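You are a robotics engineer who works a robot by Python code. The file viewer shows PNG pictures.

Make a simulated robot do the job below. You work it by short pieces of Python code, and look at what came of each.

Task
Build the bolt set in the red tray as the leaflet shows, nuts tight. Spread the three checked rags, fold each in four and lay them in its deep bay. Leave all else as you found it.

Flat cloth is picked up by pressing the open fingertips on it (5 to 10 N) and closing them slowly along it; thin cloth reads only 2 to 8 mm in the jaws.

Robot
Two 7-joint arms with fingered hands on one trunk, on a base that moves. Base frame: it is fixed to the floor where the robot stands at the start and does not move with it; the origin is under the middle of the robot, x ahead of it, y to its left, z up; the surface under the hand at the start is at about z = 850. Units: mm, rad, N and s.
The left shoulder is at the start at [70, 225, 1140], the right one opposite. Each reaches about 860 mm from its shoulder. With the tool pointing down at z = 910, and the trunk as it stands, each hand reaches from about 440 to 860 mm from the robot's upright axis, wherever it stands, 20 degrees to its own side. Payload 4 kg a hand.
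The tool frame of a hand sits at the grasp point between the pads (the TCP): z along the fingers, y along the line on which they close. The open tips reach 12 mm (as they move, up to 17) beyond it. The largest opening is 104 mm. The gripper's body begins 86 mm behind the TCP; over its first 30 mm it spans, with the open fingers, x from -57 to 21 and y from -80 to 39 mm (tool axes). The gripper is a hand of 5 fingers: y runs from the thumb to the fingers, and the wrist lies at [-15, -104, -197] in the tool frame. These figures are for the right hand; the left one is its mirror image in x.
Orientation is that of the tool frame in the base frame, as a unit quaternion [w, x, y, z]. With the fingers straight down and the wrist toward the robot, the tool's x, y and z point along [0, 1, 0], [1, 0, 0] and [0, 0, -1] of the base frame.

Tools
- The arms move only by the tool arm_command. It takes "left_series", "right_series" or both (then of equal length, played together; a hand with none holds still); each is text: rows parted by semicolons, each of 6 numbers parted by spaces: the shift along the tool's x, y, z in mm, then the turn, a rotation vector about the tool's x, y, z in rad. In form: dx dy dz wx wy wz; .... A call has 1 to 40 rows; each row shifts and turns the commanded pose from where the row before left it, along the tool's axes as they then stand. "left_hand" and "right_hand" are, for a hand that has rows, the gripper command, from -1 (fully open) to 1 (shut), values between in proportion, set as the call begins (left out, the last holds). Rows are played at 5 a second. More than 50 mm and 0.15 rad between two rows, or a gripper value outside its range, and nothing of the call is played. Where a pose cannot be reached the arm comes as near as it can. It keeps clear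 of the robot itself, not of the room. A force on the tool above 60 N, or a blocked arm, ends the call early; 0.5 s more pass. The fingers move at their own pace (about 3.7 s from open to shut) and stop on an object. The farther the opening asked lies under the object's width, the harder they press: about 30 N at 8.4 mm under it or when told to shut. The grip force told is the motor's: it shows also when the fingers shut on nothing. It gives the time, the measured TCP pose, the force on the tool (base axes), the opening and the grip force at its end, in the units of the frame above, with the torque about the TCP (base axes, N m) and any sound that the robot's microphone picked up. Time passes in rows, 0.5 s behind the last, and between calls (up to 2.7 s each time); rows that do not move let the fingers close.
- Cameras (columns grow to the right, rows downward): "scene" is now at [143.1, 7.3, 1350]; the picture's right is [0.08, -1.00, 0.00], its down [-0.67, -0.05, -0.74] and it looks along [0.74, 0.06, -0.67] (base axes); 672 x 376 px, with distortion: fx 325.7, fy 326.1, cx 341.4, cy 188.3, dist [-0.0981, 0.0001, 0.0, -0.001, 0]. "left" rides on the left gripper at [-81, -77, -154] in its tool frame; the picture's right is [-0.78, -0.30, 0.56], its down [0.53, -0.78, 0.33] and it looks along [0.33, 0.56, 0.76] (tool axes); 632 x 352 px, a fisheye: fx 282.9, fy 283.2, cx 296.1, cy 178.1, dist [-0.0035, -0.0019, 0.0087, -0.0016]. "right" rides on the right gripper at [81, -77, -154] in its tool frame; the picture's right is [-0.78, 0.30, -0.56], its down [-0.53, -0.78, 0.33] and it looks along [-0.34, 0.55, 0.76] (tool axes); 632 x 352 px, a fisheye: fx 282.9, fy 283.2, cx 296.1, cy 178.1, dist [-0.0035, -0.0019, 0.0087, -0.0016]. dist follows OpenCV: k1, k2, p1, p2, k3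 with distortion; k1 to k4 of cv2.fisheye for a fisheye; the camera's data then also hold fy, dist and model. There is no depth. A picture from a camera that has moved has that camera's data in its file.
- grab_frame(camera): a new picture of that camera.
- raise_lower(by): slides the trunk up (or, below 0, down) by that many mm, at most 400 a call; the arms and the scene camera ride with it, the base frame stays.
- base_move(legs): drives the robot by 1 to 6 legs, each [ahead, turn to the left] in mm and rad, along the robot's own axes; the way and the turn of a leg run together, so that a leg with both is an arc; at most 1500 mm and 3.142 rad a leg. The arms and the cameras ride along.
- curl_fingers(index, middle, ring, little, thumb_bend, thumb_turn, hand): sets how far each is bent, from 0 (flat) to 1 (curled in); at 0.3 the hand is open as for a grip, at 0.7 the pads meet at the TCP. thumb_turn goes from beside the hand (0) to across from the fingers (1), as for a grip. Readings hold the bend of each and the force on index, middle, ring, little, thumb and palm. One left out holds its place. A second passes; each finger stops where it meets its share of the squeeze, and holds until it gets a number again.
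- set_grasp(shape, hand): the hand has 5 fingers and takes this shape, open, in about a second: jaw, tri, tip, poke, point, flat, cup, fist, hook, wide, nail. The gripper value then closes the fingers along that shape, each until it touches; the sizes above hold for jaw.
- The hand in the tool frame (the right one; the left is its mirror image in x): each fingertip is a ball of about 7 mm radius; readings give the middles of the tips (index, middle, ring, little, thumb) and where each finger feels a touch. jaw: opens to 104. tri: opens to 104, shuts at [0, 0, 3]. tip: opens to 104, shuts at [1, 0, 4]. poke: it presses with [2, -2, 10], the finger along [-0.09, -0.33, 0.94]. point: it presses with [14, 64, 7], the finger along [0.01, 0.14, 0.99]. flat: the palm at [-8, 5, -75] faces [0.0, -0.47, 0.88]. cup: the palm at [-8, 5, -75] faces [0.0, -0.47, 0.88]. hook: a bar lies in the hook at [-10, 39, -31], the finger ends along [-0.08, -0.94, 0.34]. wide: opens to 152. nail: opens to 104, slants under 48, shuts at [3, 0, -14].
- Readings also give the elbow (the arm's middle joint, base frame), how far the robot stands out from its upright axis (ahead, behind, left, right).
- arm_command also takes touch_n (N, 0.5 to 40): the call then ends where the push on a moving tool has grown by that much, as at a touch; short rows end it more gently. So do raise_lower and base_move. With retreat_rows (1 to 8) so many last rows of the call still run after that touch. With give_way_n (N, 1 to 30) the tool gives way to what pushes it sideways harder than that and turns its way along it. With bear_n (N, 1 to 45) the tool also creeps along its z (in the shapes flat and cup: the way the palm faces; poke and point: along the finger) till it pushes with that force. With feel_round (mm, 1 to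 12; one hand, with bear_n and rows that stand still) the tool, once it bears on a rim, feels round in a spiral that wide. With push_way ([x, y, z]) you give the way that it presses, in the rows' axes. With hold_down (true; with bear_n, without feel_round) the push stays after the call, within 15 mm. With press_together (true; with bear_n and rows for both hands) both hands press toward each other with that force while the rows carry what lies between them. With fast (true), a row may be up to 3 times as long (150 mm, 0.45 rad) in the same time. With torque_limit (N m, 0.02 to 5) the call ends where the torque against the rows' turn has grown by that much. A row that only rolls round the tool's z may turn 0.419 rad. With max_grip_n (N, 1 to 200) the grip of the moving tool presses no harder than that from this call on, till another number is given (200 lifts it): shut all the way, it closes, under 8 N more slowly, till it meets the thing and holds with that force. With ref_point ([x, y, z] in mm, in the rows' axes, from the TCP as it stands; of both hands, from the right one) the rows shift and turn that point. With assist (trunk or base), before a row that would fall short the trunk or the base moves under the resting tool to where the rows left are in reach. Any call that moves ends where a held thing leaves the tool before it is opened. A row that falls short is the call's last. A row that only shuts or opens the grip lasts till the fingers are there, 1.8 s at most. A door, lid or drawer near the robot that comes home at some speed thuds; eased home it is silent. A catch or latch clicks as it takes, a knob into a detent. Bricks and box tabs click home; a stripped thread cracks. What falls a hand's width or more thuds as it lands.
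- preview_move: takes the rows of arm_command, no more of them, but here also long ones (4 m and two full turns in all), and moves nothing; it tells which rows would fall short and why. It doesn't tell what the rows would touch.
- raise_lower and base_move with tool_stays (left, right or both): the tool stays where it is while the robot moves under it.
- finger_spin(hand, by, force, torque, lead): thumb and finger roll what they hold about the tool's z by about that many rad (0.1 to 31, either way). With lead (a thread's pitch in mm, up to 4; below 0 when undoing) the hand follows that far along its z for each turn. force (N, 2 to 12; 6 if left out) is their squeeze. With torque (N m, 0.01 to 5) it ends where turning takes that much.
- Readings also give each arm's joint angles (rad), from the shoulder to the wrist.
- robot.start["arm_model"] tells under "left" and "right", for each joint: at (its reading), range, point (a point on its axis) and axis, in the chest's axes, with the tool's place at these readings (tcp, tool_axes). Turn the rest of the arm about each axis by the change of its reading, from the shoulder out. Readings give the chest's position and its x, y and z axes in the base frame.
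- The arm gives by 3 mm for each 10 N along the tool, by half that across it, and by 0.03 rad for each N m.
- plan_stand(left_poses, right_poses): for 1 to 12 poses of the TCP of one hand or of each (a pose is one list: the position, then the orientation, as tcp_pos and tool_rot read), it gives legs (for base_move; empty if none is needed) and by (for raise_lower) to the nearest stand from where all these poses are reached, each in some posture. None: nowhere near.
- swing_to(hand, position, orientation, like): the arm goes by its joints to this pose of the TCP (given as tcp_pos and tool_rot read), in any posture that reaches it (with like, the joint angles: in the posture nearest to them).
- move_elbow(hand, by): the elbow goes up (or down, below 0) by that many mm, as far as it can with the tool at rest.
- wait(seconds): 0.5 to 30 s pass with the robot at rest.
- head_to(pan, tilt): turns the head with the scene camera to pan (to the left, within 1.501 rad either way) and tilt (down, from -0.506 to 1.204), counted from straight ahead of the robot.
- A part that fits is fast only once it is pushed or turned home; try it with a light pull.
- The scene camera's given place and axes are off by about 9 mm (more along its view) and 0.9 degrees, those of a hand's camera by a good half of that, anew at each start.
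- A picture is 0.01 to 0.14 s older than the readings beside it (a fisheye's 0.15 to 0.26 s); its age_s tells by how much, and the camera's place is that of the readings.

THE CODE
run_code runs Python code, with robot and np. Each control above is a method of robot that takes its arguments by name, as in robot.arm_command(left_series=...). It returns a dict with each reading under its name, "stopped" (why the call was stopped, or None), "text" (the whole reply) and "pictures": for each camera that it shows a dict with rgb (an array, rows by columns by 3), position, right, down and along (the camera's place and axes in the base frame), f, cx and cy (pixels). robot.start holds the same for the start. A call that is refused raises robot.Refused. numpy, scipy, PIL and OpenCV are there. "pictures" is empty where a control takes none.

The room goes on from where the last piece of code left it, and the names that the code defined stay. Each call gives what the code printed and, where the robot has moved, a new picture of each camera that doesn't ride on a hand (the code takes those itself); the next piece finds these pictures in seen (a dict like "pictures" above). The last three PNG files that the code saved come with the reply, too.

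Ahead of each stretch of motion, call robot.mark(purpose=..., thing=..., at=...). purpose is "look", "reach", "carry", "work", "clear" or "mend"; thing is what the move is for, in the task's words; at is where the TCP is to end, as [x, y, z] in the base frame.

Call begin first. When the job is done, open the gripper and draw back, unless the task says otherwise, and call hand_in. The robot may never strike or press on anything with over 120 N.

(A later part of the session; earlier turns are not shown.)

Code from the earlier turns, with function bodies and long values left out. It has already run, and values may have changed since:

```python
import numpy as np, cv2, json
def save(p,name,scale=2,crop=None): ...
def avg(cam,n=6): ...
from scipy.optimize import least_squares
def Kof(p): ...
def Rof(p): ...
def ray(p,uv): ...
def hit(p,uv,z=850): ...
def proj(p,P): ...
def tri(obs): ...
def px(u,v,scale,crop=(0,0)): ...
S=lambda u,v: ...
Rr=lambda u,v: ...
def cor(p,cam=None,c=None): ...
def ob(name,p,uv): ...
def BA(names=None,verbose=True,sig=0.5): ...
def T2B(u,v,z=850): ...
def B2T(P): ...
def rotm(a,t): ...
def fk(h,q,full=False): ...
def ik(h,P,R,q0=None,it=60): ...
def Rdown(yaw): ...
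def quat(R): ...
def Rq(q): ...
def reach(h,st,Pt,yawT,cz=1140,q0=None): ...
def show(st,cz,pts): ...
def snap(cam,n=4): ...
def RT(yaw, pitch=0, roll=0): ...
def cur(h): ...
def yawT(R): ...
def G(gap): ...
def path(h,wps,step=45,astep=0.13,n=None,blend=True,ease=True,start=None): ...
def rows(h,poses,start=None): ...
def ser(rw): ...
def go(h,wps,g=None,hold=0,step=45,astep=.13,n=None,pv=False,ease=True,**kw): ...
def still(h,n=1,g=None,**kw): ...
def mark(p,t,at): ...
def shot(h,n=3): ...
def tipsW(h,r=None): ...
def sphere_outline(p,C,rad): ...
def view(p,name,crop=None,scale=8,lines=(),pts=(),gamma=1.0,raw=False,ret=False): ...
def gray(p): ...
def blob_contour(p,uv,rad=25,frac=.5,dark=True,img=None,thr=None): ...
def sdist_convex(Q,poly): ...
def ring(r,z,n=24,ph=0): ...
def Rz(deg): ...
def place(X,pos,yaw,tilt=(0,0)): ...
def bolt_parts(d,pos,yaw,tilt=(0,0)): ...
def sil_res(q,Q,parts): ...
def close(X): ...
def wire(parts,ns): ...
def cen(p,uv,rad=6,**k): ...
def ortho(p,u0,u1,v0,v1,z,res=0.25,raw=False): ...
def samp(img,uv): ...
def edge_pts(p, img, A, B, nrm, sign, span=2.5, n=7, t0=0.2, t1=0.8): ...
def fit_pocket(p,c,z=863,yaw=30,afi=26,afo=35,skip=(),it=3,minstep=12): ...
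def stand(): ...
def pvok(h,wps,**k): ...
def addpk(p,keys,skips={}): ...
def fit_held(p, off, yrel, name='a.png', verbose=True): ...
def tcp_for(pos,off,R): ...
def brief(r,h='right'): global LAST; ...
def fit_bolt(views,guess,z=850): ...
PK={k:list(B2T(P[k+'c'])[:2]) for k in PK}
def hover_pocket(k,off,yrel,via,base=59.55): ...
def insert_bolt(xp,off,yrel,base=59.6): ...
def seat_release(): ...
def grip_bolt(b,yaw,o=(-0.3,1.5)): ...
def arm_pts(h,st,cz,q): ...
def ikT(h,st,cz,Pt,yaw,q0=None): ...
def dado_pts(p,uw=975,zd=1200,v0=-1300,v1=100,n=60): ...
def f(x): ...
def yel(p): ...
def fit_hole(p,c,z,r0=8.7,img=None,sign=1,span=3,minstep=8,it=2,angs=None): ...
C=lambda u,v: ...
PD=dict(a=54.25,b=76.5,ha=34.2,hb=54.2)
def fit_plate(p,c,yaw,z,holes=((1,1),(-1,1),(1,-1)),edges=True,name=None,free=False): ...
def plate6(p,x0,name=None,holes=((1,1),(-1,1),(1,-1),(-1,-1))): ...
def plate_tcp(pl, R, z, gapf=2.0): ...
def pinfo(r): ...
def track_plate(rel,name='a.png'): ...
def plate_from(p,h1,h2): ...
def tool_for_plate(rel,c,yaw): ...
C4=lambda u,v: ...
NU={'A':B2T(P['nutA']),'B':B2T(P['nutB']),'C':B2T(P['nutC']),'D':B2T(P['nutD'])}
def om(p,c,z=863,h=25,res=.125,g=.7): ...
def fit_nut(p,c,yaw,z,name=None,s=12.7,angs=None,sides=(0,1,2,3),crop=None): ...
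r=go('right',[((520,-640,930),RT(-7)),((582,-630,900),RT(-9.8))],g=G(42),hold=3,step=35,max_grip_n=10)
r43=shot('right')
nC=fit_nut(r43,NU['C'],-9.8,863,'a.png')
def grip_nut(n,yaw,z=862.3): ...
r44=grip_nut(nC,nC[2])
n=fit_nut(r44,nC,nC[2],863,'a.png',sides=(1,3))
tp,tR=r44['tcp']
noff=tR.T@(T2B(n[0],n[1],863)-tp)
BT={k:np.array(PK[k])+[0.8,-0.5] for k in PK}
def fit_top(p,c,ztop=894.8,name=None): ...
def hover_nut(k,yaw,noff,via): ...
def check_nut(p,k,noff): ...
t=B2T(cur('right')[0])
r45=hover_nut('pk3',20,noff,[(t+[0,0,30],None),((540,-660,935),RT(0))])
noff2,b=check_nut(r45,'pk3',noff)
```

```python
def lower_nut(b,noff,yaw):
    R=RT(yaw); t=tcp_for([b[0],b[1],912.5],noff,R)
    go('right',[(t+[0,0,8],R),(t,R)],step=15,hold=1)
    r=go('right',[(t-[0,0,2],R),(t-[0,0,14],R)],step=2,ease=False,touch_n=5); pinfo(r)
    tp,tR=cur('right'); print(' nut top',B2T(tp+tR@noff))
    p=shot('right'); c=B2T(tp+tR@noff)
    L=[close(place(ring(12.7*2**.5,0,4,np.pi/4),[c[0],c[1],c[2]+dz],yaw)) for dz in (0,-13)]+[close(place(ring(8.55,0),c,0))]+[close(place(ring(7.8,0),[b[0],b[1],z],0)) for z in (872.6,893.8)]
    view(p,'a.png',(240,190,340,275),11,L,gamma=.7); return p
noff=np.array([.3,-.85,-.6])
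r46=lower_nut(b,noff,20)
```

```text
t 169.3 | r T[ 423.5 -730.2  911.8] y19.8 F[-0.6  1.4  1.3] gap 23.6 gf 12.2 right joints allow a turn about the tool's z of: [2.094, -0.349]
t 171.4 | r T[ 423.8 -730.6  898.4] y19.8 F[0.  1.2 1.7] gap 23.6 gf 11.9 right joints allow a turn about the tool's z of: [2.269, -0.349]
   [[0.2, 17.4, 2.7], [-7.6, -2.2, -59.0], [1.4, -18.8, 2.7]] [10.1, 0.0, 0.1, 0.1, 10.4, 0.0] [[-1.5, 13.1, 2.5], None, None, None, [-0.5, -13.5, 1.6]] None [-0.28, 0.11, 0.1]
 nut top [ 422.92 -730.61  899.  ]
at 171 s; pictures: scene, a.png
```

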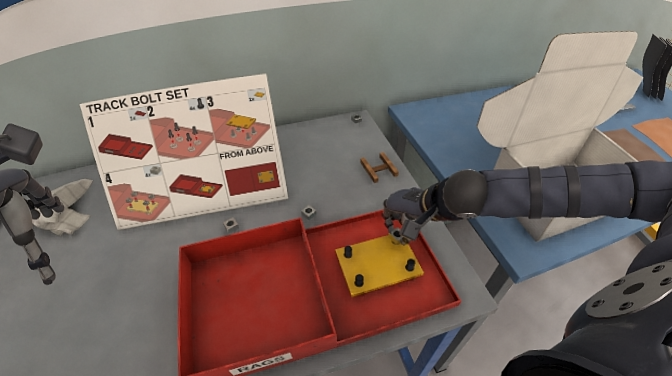

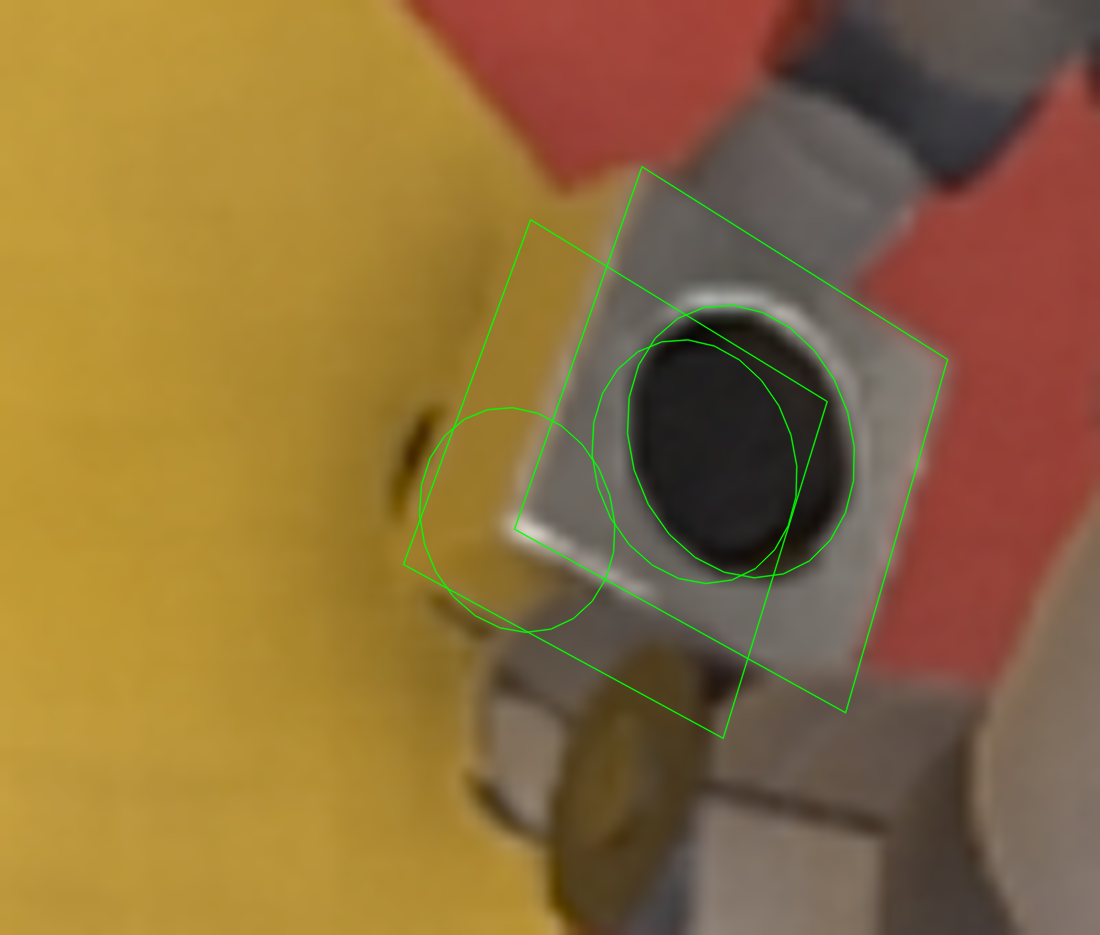

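```python
t=B2T(cur('right')[0])
r=go('right',[(t-[0,0,16],None)],step=2,ease=False,touch_n=5); pinfo(r)
tp,tR=cur('right'); print(' nut top',B2T(tp+tR@noff))
def nutview(name='a.png'):
    p=shot('right'); view(p,name,(240,185,345,275),10,gamma=.7); return p
r47=nutview()
```

```text
t 172.8 | r T[ 423.1 -730.2  895. ] y19.8 F[-0.7  1.3  3.1] gap 23.8 gf 12.1 right joints allow a turn about the tool's z of: [2.269, -0.349] stopped in row 4 (right hand): the force on the tool changed by as much as was asked; the commanded pose now lies on the row's line, as far along as the tool got
   [[0.2, 17.4, 2.7], [-7.6, -2.2, -59.0], [1.4, -18.8, 2.7]] [10.4, 0.1, 0.0, 0.0, 11.1, 0.0] [[-0.2, 13.0, 2.3], None, None, None, [2.0, -12.8, 1.7]] None [-0.27, -0.08, 0.0]
 nut top [ 422.24 -730.17  895.6 ]
at 173 s; pictures: scene, a.png
```

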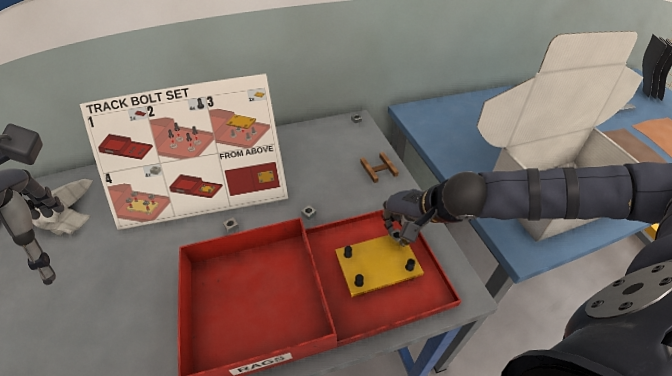

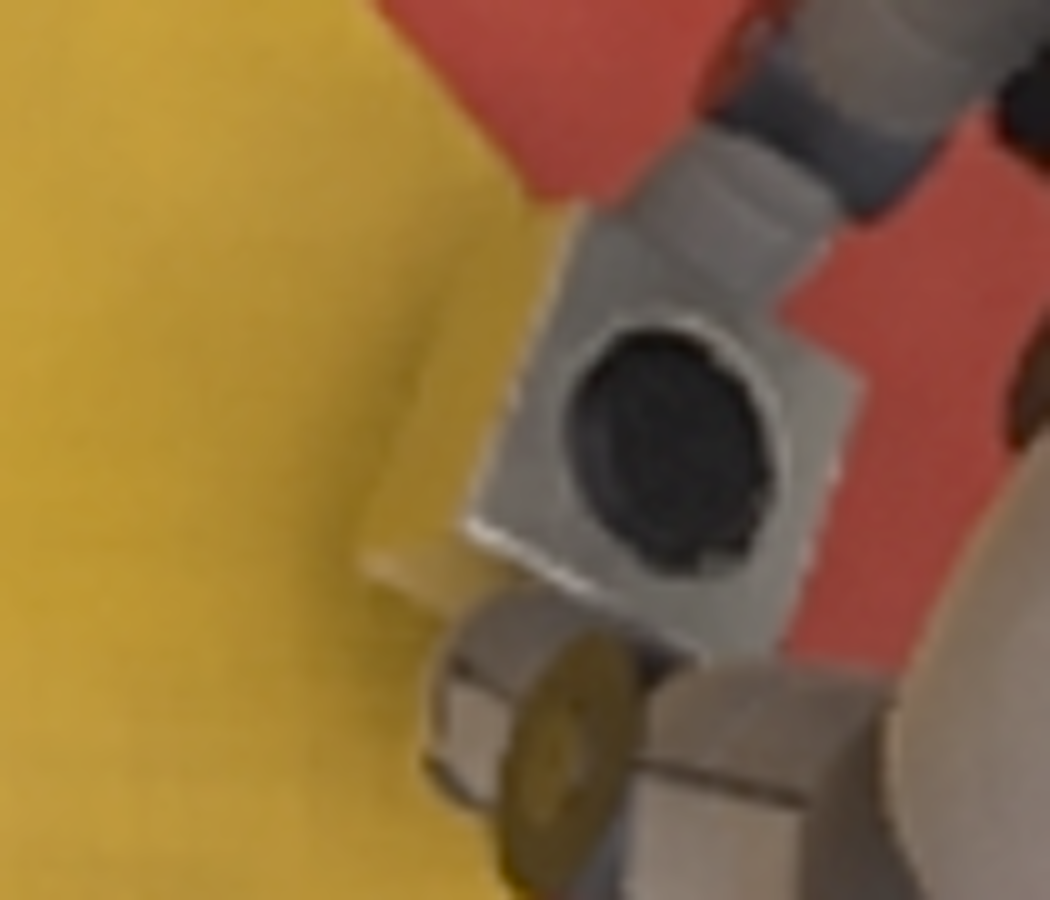

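```python
mark('work','nut',(423,-730.5,885))
r=brief(robot.finger_spin(hand='right',by=6.3,lead=2,torque=0.3)); pinfo(r); print([l for l in r['text'].split('\n') if 'roll' in l or 'spin' in l])
r48=nutview()
```

```text
t 210.9 | r T[ 423.  -729.9  891.7] y-15.8 F[-1.   1.5 -0.4] gap 33.2 gf 0.1 fingers rolled: 6.301 strokes: 9
   [[-0.1, 24.0, 4.4], [-8.9, -3.9, -48.7], [-0.5, -24.1, 3.1]] [0.1, 0.0, 0.0, 0.0, 0.0, 0.0] None [-0.92, 1.67, -0.08] [-0.26, -0.33, -0.19]
['fingers rolled: 6.301']
at 211 s; pictures: scene, a.png
```

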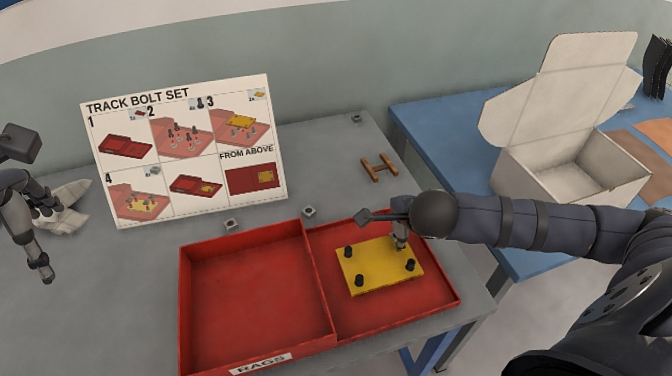

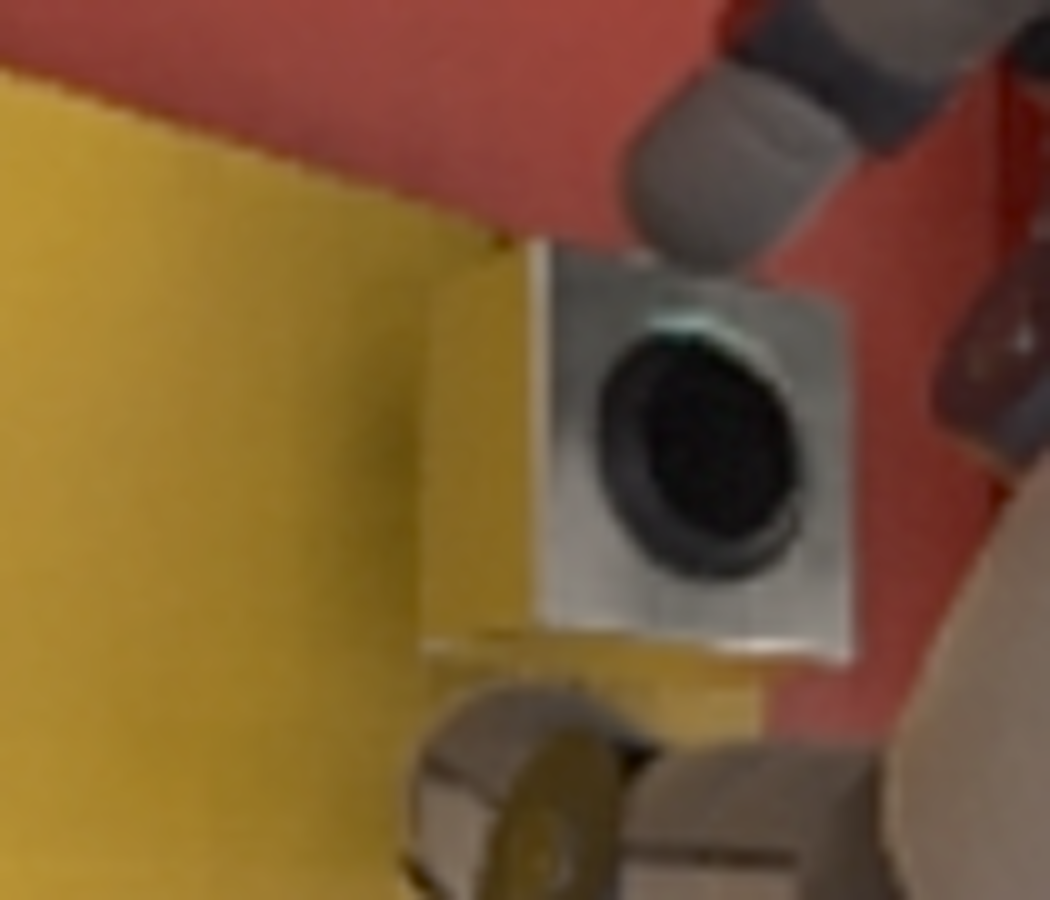

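```python
def nut_zy(p,b,zs=np.arange(883,898,.25),name='a.png',s=12.8):
    q=cor(p); img=cv2.GaussianBlur(p['rgb'].astype(np.float32),(0,0),.7)
    gx=cv2.Sobel(img,cv2.CV_32F,1,0,ksize=3); gy=cv2.Sobel(img,cv2.CV_32F,0,1,ksize=3)
    best=[]
    t=np.linspace(-.85,.85,14)
    def pts(yaw,z,du=0,dv=0):
        A=[];B=[]
        for k in range(4):
            Rk=Rz(90*k); X=np.c_[np.full(14,s),t*s,np.zeros(14)]@Rk.T; nr=Rk@[1,0,0]
            nb=place(nr[None],[0,0,0],yaw)[0]
            for dz in ((0,-13) if nb@(q['position']-T2B(b[0],b[1],z))>s+15 else (0,)):
                A.append(place(X,[b[0]+du,b[1]+dv,z+dz],yaw)); B.append(A[-1]+nb*.5)
        return np.concatenate(A),np.concatenate(B)
    def score(yaw,z,du=0,dv=0):
        A,B=pts(yaw,z,du,dv); a=proj(q,A); n=proj(q,B)-a; n/=np.linalg.norm(n,axis=1,keepdims=True)
        m=a.astype(np.float32)[None]; g=cv2.remap(gx,m[...,0],m[...,1],cv2.INTER_LINEAR)[0]*n[:,:1]+cv2.remap(gy,m[...,0],m[...,1],cv2.INTER_LINEAR)[0]*n[:,1:]
        return np.sqrt(np.linalg.norm(g,axis=1)).mean()
    sc=[(score(y,z),y,z) for y in np.arange(0,90,3) for z in zs[::3]]; _,y,z=max(sc)
    sc=[(score(yy,zz),yy,zz) for yy in y+np.arange(-3,3.1,.75) for zz in z+np.arange(-1,1.1,.25)]; m,y,z=max(sc)
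    print('nut top z %.2f yaw %.1f score %.1f'%(z,y%90,m))
    if name:
        uv=proj(q,T2B(b[0],b[1],z))
        L=[close(place(ring(s*2**.5,0,4,np.pi/4),[b[0],b[1],z+dz],y)) for dz in (0,-13)]+[close(place(ring(6.8,0),[b[0],b[1],894.8],0))]
        view(p,name,(uv[0]-55,uv[1]-45,uv[0]+45,uv[1]+45),10,L,gamma=.7)
    return z,y%90
nut_zy(r47,b,name='b.png'); nut_zy(r48,b)
```

```text
nut top z 894.50 yaw 21.0 score 9.0
nut top z 892.75 yaw 9.8 score 9.5
at 211 s; pictures: b.png, a.png
```

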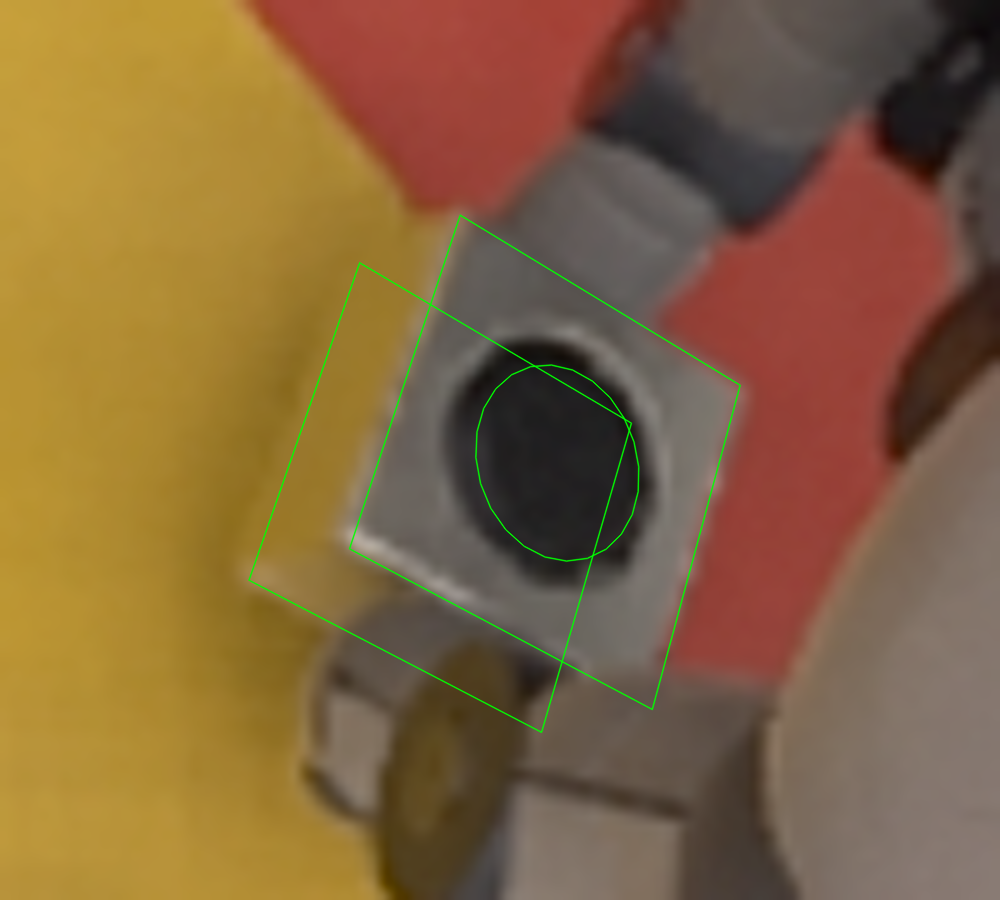

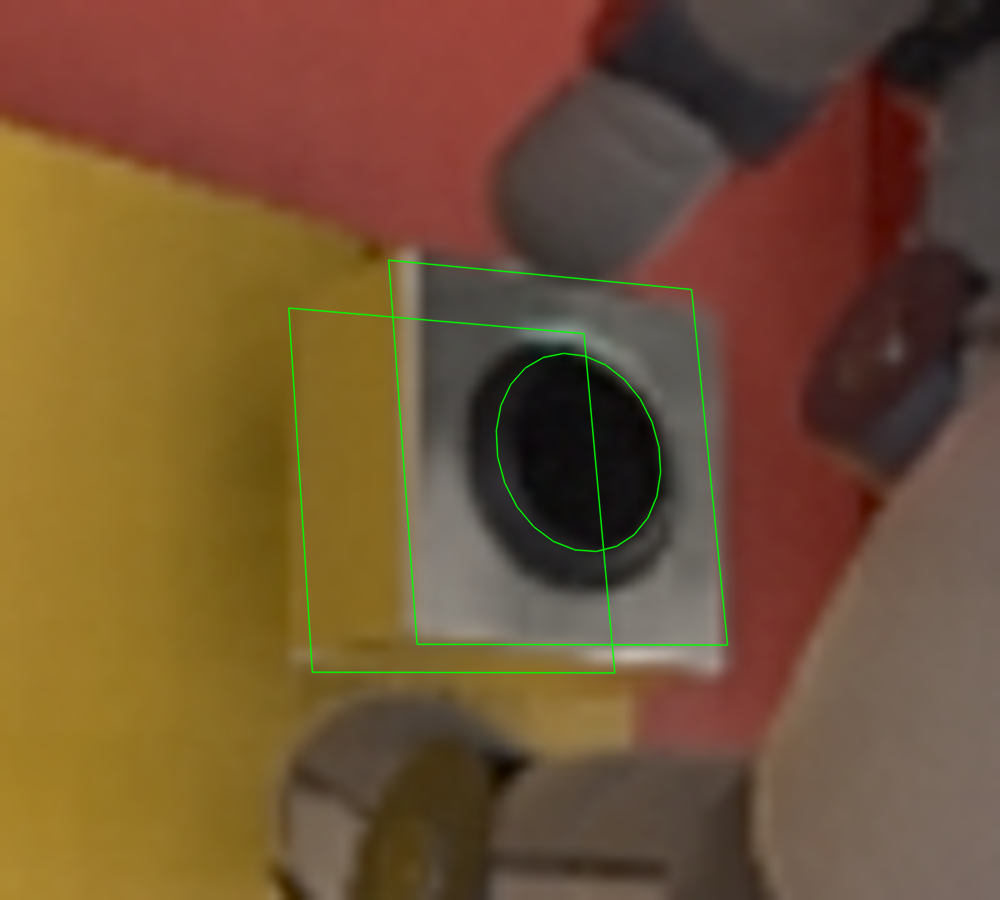

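```python
r=brief(robot.finger_spin(hand='right',by=30,lead=1.8,torque=0.3)); pinfo(r)
r49=shot('right'); nut_zy(r49,b)
```

```text
t 272.4 | r T[ 422.7 -729.4  887.2] y-15.8 F[0.2 2.1 3.4] gap 32.1 gf 0.1 fingers rolled: 20.159 strokes: 30
   [[0.0, 23.0, 3.5], [-8.1, -2.9, -50.5], [-1.1, -23.1, 3.2]] [0.1, 0.0, 0.0, 0.1, 2.0, 0.0] [None, None, None, None, [2.2, -25.6, 11.7]] [-1.19, 1.52, -0.16] [-0.55, 0.07, -0.37]
nut top z 887.25 yaw 85.5 score 9.4
at 272 s; pictures: scene, a.png
```

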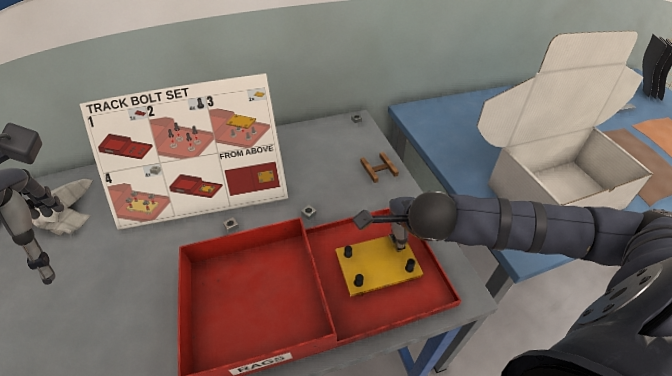

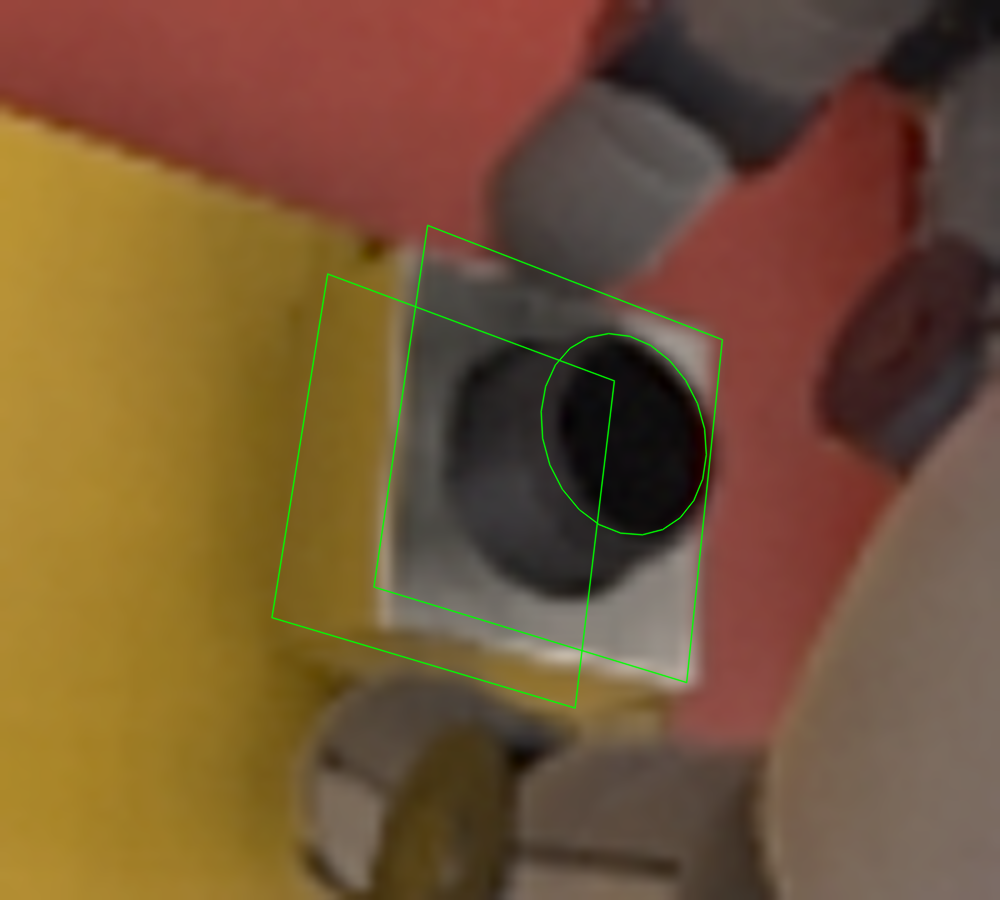

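```python
def plate_lines(x):
    L=close(place(np.array([[i*PD['a'],j*PD['b'],0] for i,j in ((1,1),(1,-1),(-1,-1),(-1,1))]),x[:3],x[3]))
    return [np.concatenate([np.linspace(L[k],L[k+1],12) for k in range(4)])]+[close(place(ring(8.9,0)+[i*PD['ha'],j*PD['hb'],0],x[:3],x[3])) for i in (1,-1) for j in (1,-1)]
view(r49,'a.png',(20,40,360,352),4,plate_lines(np.array([389.6,-676.3,872.7,-.7])),gamma=.8)
s16=snap('scene'); view(s16,'b.png',(325,215,435,305),12,plate_lines(np.array([389.6,-676.3,872.7,-.7])),gamma=.8)
```

```text
at 272 s; pictures: a.png, b.png
```

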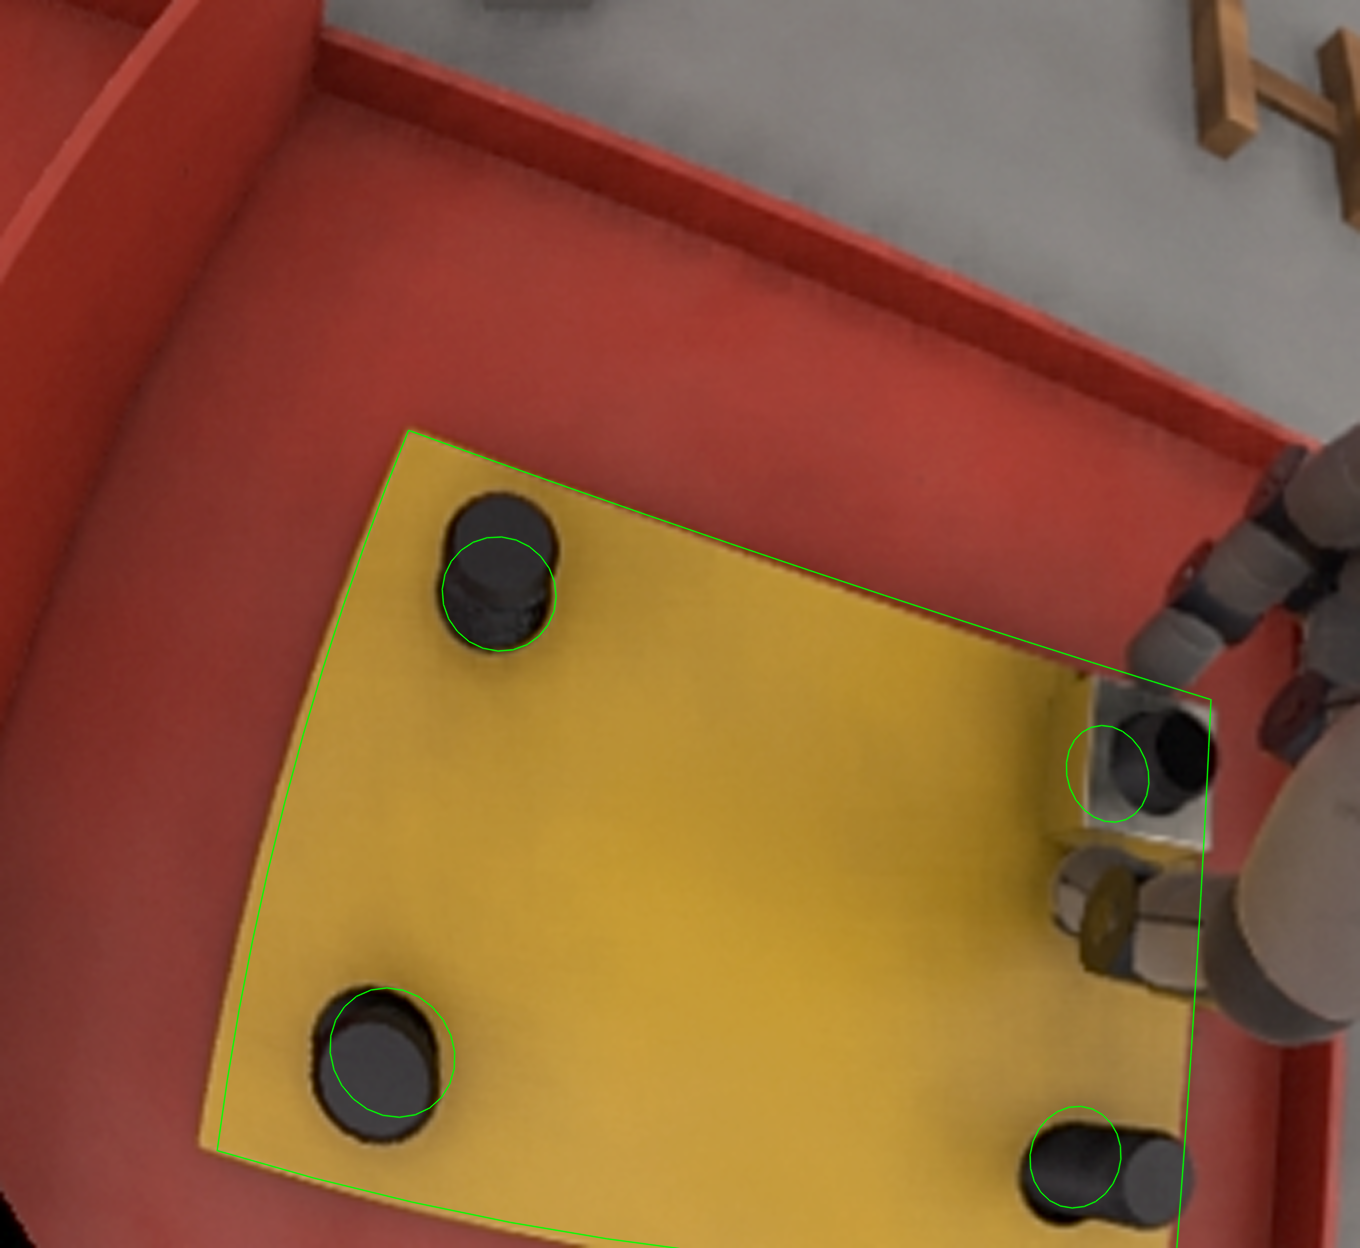

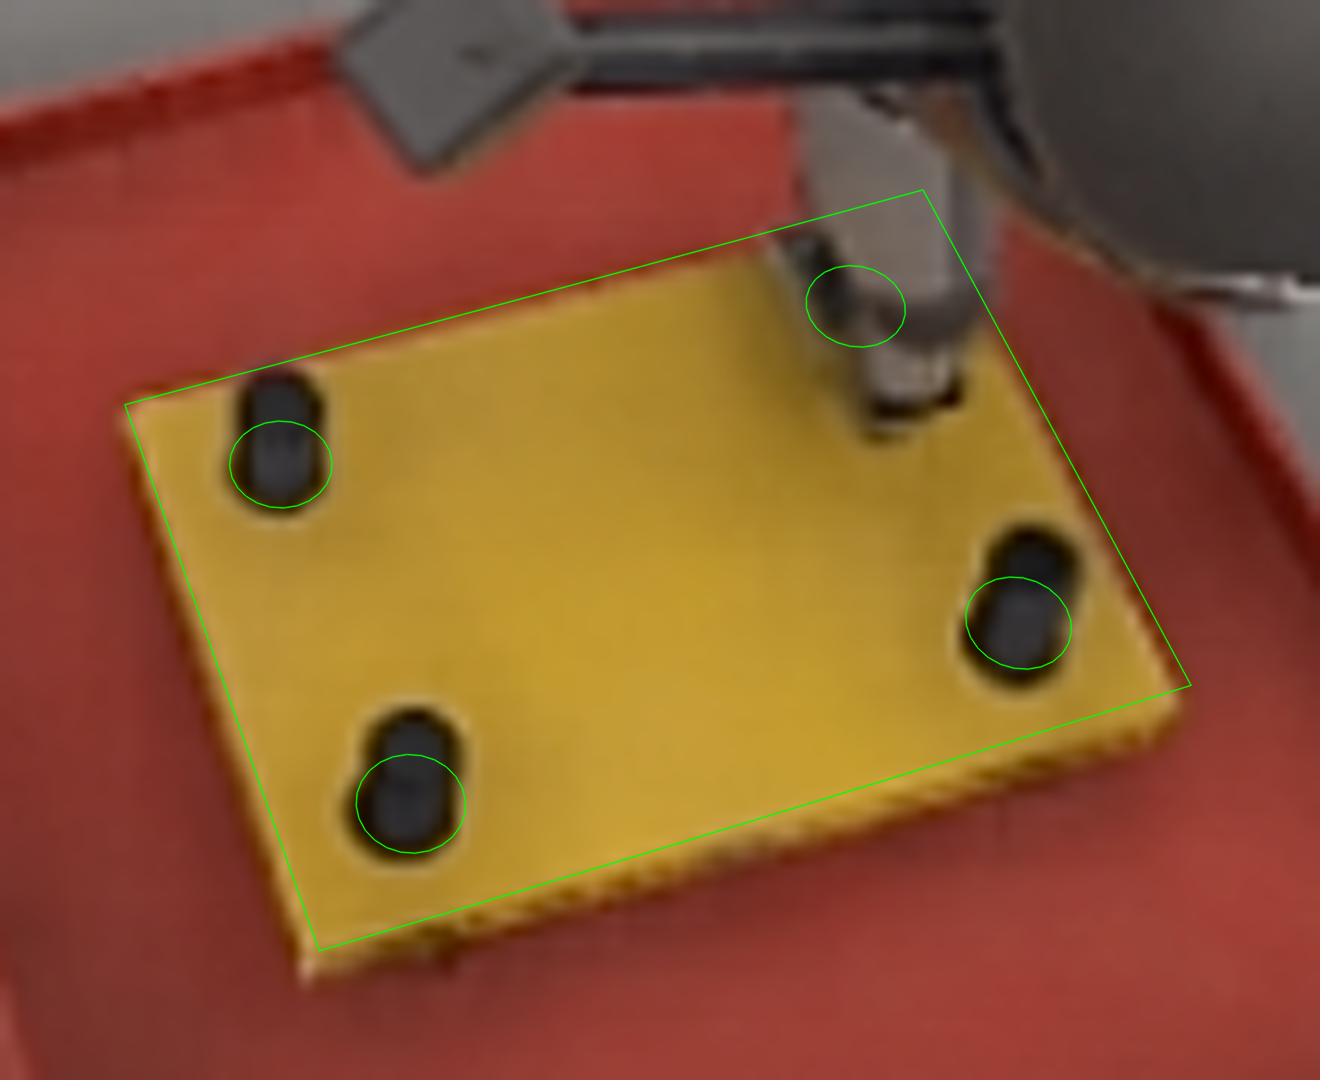

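```python
r=brief(robot.arm_command(right_series='0 0 -2.5 0 0 0')); pinfo(r)
r=brief(robot.finger_spin(hand='right',by=8,lead=0.3,torque=0.3)); pinfo(r)
r50=shot('right'); nut_zy(r50,b)
```

```text
t 273.1 | r T[ 422.8 -729.8  888.7] y-15.8 F[0.  2.3 1.1] gap 33.0 gf 0.1 right joints allow a turn about the tool's z of: [1.571, -4.189]
   [[-0.5, 24.3, 3.9], [-8.9, -3.4, -48.3], [1.3, -25.3, 3.1]] [0.0, 0.1, 0.1, 0.0, 0.0, 0.0] None None [-0.28, 0.03, -0.19]
t 301.0 | r T[ 425.7 -729.5  887.6] y-57.8 F[0.7 2.5 1.9] gap 30.4 gf 0.2 fingers rolled: 4.573 strokes: 8 stopped: the twist at the wrist rose to the torque asked for
   [[0.2, 21.1, 4.1], [-8.1, -2.2, -59.2], [-5.5, -27.3, 3.6]] [1.3, 0.1, 0.1, 0.0, 0.0, 0.0] [[1.1, 22.2, 11.8], None, None, None, None] [0.78, 2.76, 1.46] [-0.31, -0.09, -0.12]
nut top z 888.50 yaw 75.8 score 12.0
at 301 s; pictures: scene, a.png
```

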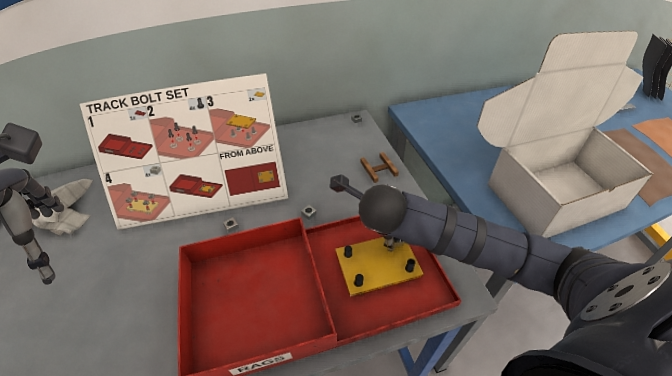

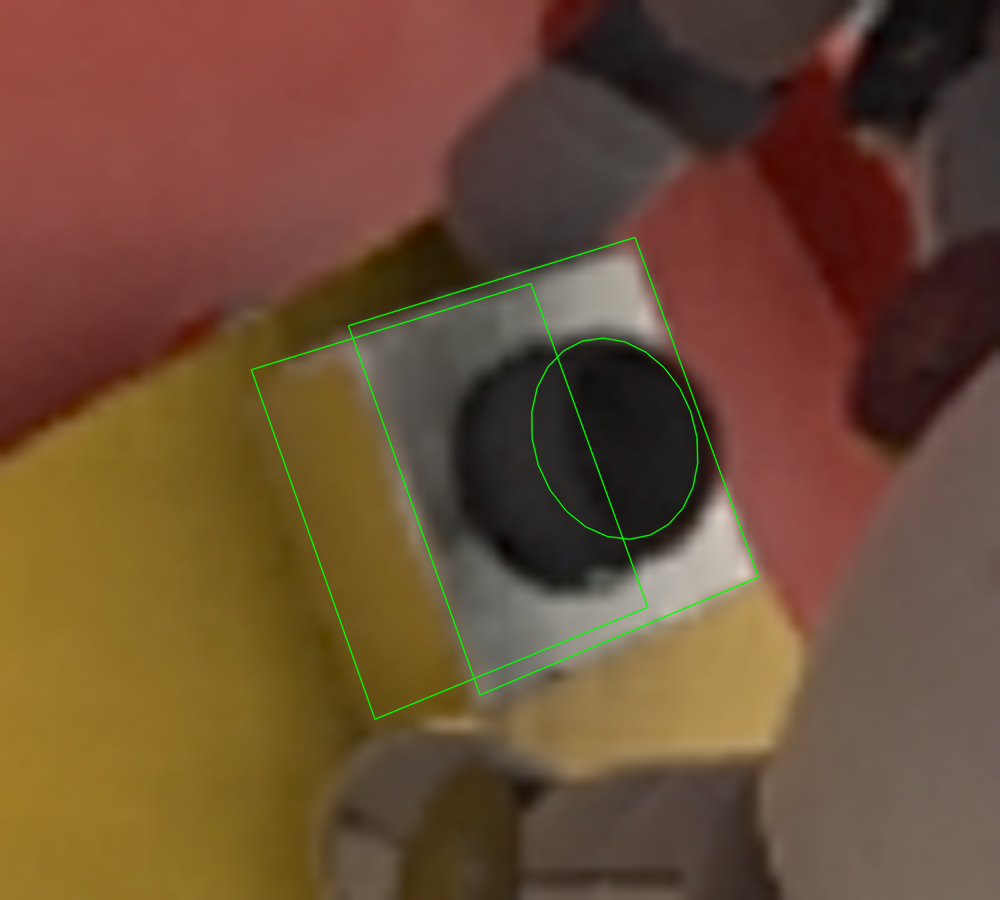

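```python
def nut_pose(p,b,z0=888.3,name='a.png',yaw0=None):
    q=cor(p); img=cv2.GaussianBlur(p['rgb'].astype(np.float32),(0,0),.6); s=12.8
    gx=cv2.Sobel(img,cv2.CV_32F,1,0,ksize=3); gy=cv2.Sobel(img,cv2.CV_32F,0,1,ksize=3); t=np.linspace(-.9,.9,16)
    X0=np.concatenate([np.c_[np.full(16,s),t*s,np.zeros(16)]@Rz(90*k).T for k in range(4)]); N0=np.repeat([Rz(90*k)@[1,0,0] for k in range(4)],16,0)
    def score(v):
        A=place(X0,[b[0]+v[1],b[1]+v[2],z0],v[0]); B=A+place(N0,[0,0,0],v[0])*.5; a=proj(q,A); n=proj(q,B)-a; n/=np.linalg.norm(n,axis=1,keepdims=True)
        m=a.astype(np.float32)[None]; g=cv2.remap(gx,m[...,0],m[...,1],cv2.INTER_LINEAR)[0]*n[:,:1]+cv2.remap(gy,m[...,0],m[...,1],cv2.INTER_LINEAR)[0]*n[:,1:]
        return np.sqrt(np.linalg.norm(g,axis=1)).mean()
    ys=np.arange(0,90,3) if yaw0 is None else yaw0+np.arange(-12,13,3)
    v=max(((y,du,dv) for y in ys for du in np.arange(-2.4,2.5,.8) for dv in np.arange(-2.4,2.5,.8)),key=score)
    v=max(((v[0]+y,v[1]+du,v[2]+dv) for y in np.arange(-2,2.1,.5) for du in (-.5,-.25,0,.25,.5) for dv in (-.5,-.25,0,.25,.5)),key=score)
    c=np.array([b[0]+v[1],b[1]+v[2],z0]); print('nut at',c,'yaw %.1f score %.1f'%(v[0]%90,score(v)))
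    if name:
        uv=proj(q,T2B(*c)); view(p,name,(uv[0]-50,uv[1]-42,uv[0]+45,uv[1]+42),9,[close(place(ring(s*2**.5,0,4,np.pi/4),c+[0,0,dz],v[0])) for dz in (0,-13)],gamma=.7)
    return c,v[0]%90
c,ny=nut_pose(r50,b,name=None)
def turn_to(yaw,g=None,z=None,c=None,**kw):
    t=B2T(cur('right')[0]); R=RT(yaw)
    if c is not None: t=tcp_for([c[0],c[1],t[2]],[0,-.8,0],R)
    if z is not None: t[2]=z
    return go('right',[(t,R)],g=g,**kw)
r=brief(robot.arm_command(right_series='0 0 -2 0 0 0; 0 0 0 0 0 0',right_hand=G(44)))
r=turn_to(ny-90,c=c,z=888.8,hold=1)
r=still('right',3,g=1,max_grip_n=30); pinfo(r)
r51=shot('right'); c,ny=nut_pose(r51,b,name='b.png')
```

```text
nut at [ 422.25 -731.1   888.3 ] yaw 75.5 score 14.5
t 301.9 | r T[ 425.8 -729.1  889.5] y-57.9 F[-0.3  2.3  0.2] gap 45.9 gf 0.0 right joints allow a turn about the tool's z of: [0.0, -1.745]
t 303.7 | r T[ 422.5 -731.7  889.3] y-14.2 F[-0.4  1.5  0.2] gap 45.2 gf 0.1 right joints allow a turn about the tool's z of: [1.571, -4.189]
t 306.0 | r T[ 422.4 -732.   888.9] y-14.4 F[-0.8  0.4  0. ] gap 19.0 gf 29.5 right joints allow a turn about the tool's z of: [1.571, -4.189]
   [[0.4, 16.0, 4.8], [-9.5, -3.0, -56.1], [-0.2, -17.7, 1.9]] [27.2, 0.0, 0.0, 0.1, 28.0, 0.0] [[1.2, 12.7, 3.5], None, None, None, [-0.2, -13.6, 2.0]] [-0.46, 1.1, 0.21] [-0.13, -0.19, -0.1]
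nut at [ 421.75 -729.    888.3 ] yaw 77.5 score 9.8
at 306 s; pictures: scene, b.png
```

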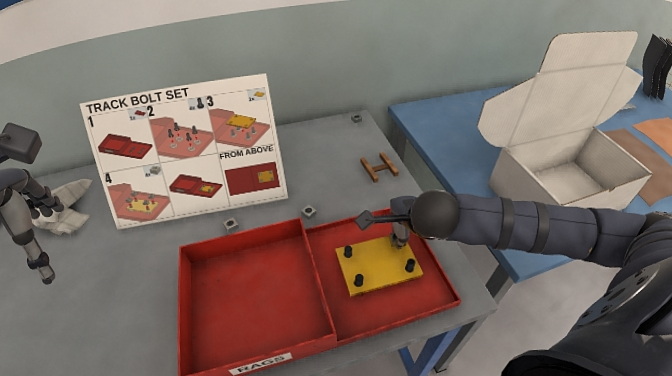

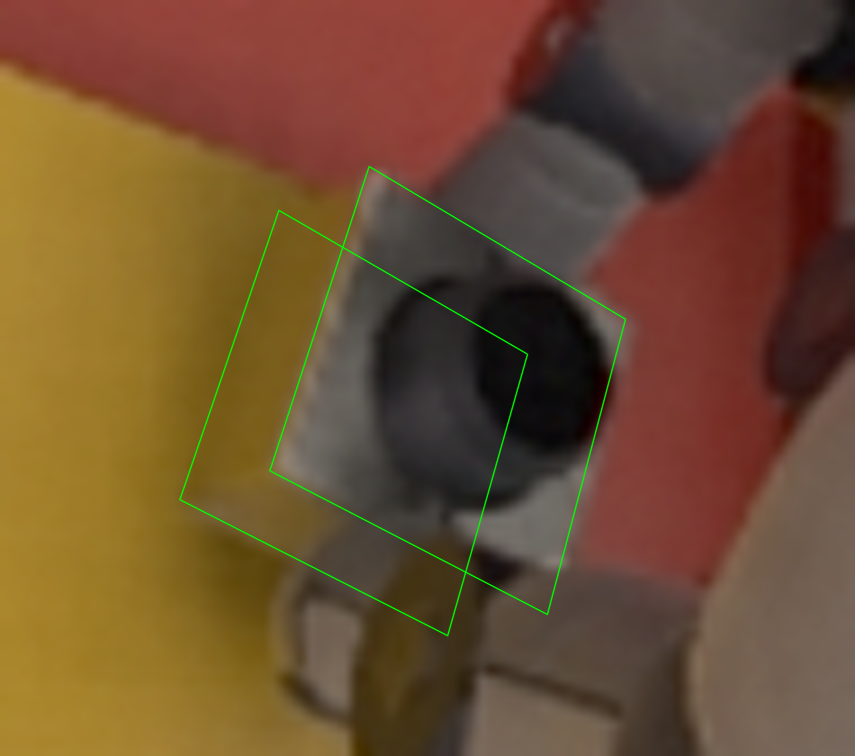

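```python
def twist(n,d=0.05,lim=0.6):
    r=brief(robot.arm_command(right_series='; '.join(['0 0 0 0 0 %.3f'%d]*n),torque_limit=lim)); pinfo(r); return r
r=twist(7)
r52=shot('right'); c,ny=nut_pose(r52,b,name='b.png',yaw0=ny-10)
```

```text
t 307.9 | r T[ 423.2 -730.6  888.6] y-34.2 F[-0.6  4.6  0.8] gap 18.5 gf 30.1 right joints allow a turn about the tool's z of: [1.222, -4.538]
   [[2.0, 14.9, 4.2], [-9.0, -2.9, -58.4], [-6.4, -17.9, 1.4]] [30.5, 0.1, 0.1, 0.0, 30.1, 0.1] [[1.0, 12.0, 4.2], None, None, None, [-3.3, -14.6, 2.4]] None [-0.19, -0.15, 0.04]
nut at [ 422.25 -730.6   888.3 ] yaw 77.0 score 12.4
at 308 s; pictures: scene, b.png
```

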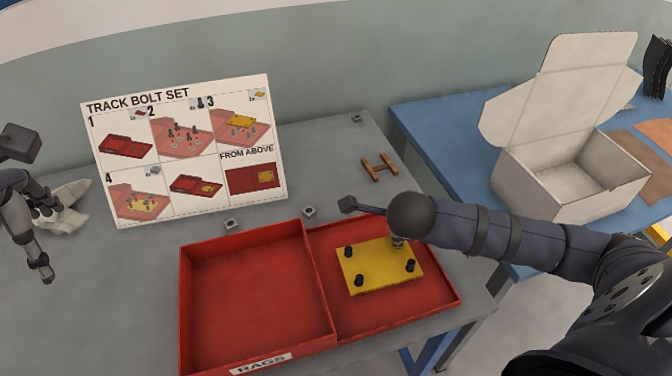

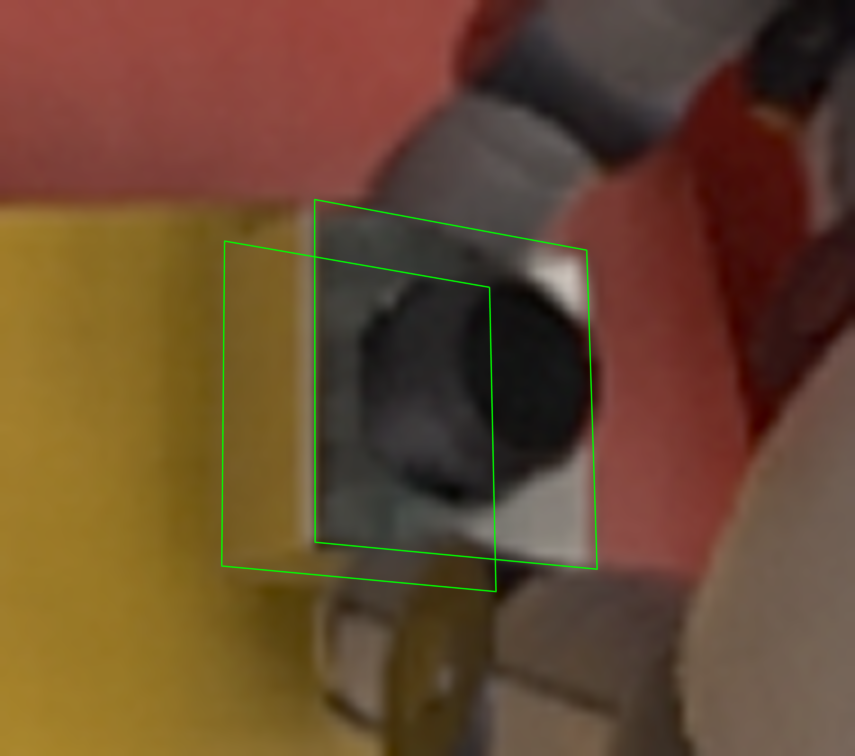

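```python
r=twist(8,lim=0.5)
r53=shot('right'); c,ny=nut_pose(r53,b,name='b.png',yaw0=ny-5)
```

```text
t 310.8 | r T[ 424.6 -730.6  888.3] y-56.2 F[1.8 5.3 0.9] gap 17.9 gf 30.6 right joints allow a turn about the tool's z of: [0.0, -4.887]
   [[2.0, 14.5, 3.4], [-9.0, -2.9, -58.4], [-9.0, -17.7, 1.4]] [39.4, 0.1, 0.1, 0.0, 37.6, 0.0] [[0.4, 12.3, 2.8], None, None, None, [-7.0, -14.9, 2.1]] None [-0.15, -0.06, 0.41]
nut at [ 422.  -730.6  888.3] yaw 63.0 score 13.0
at 311 s; pictures: scene, b.png
```

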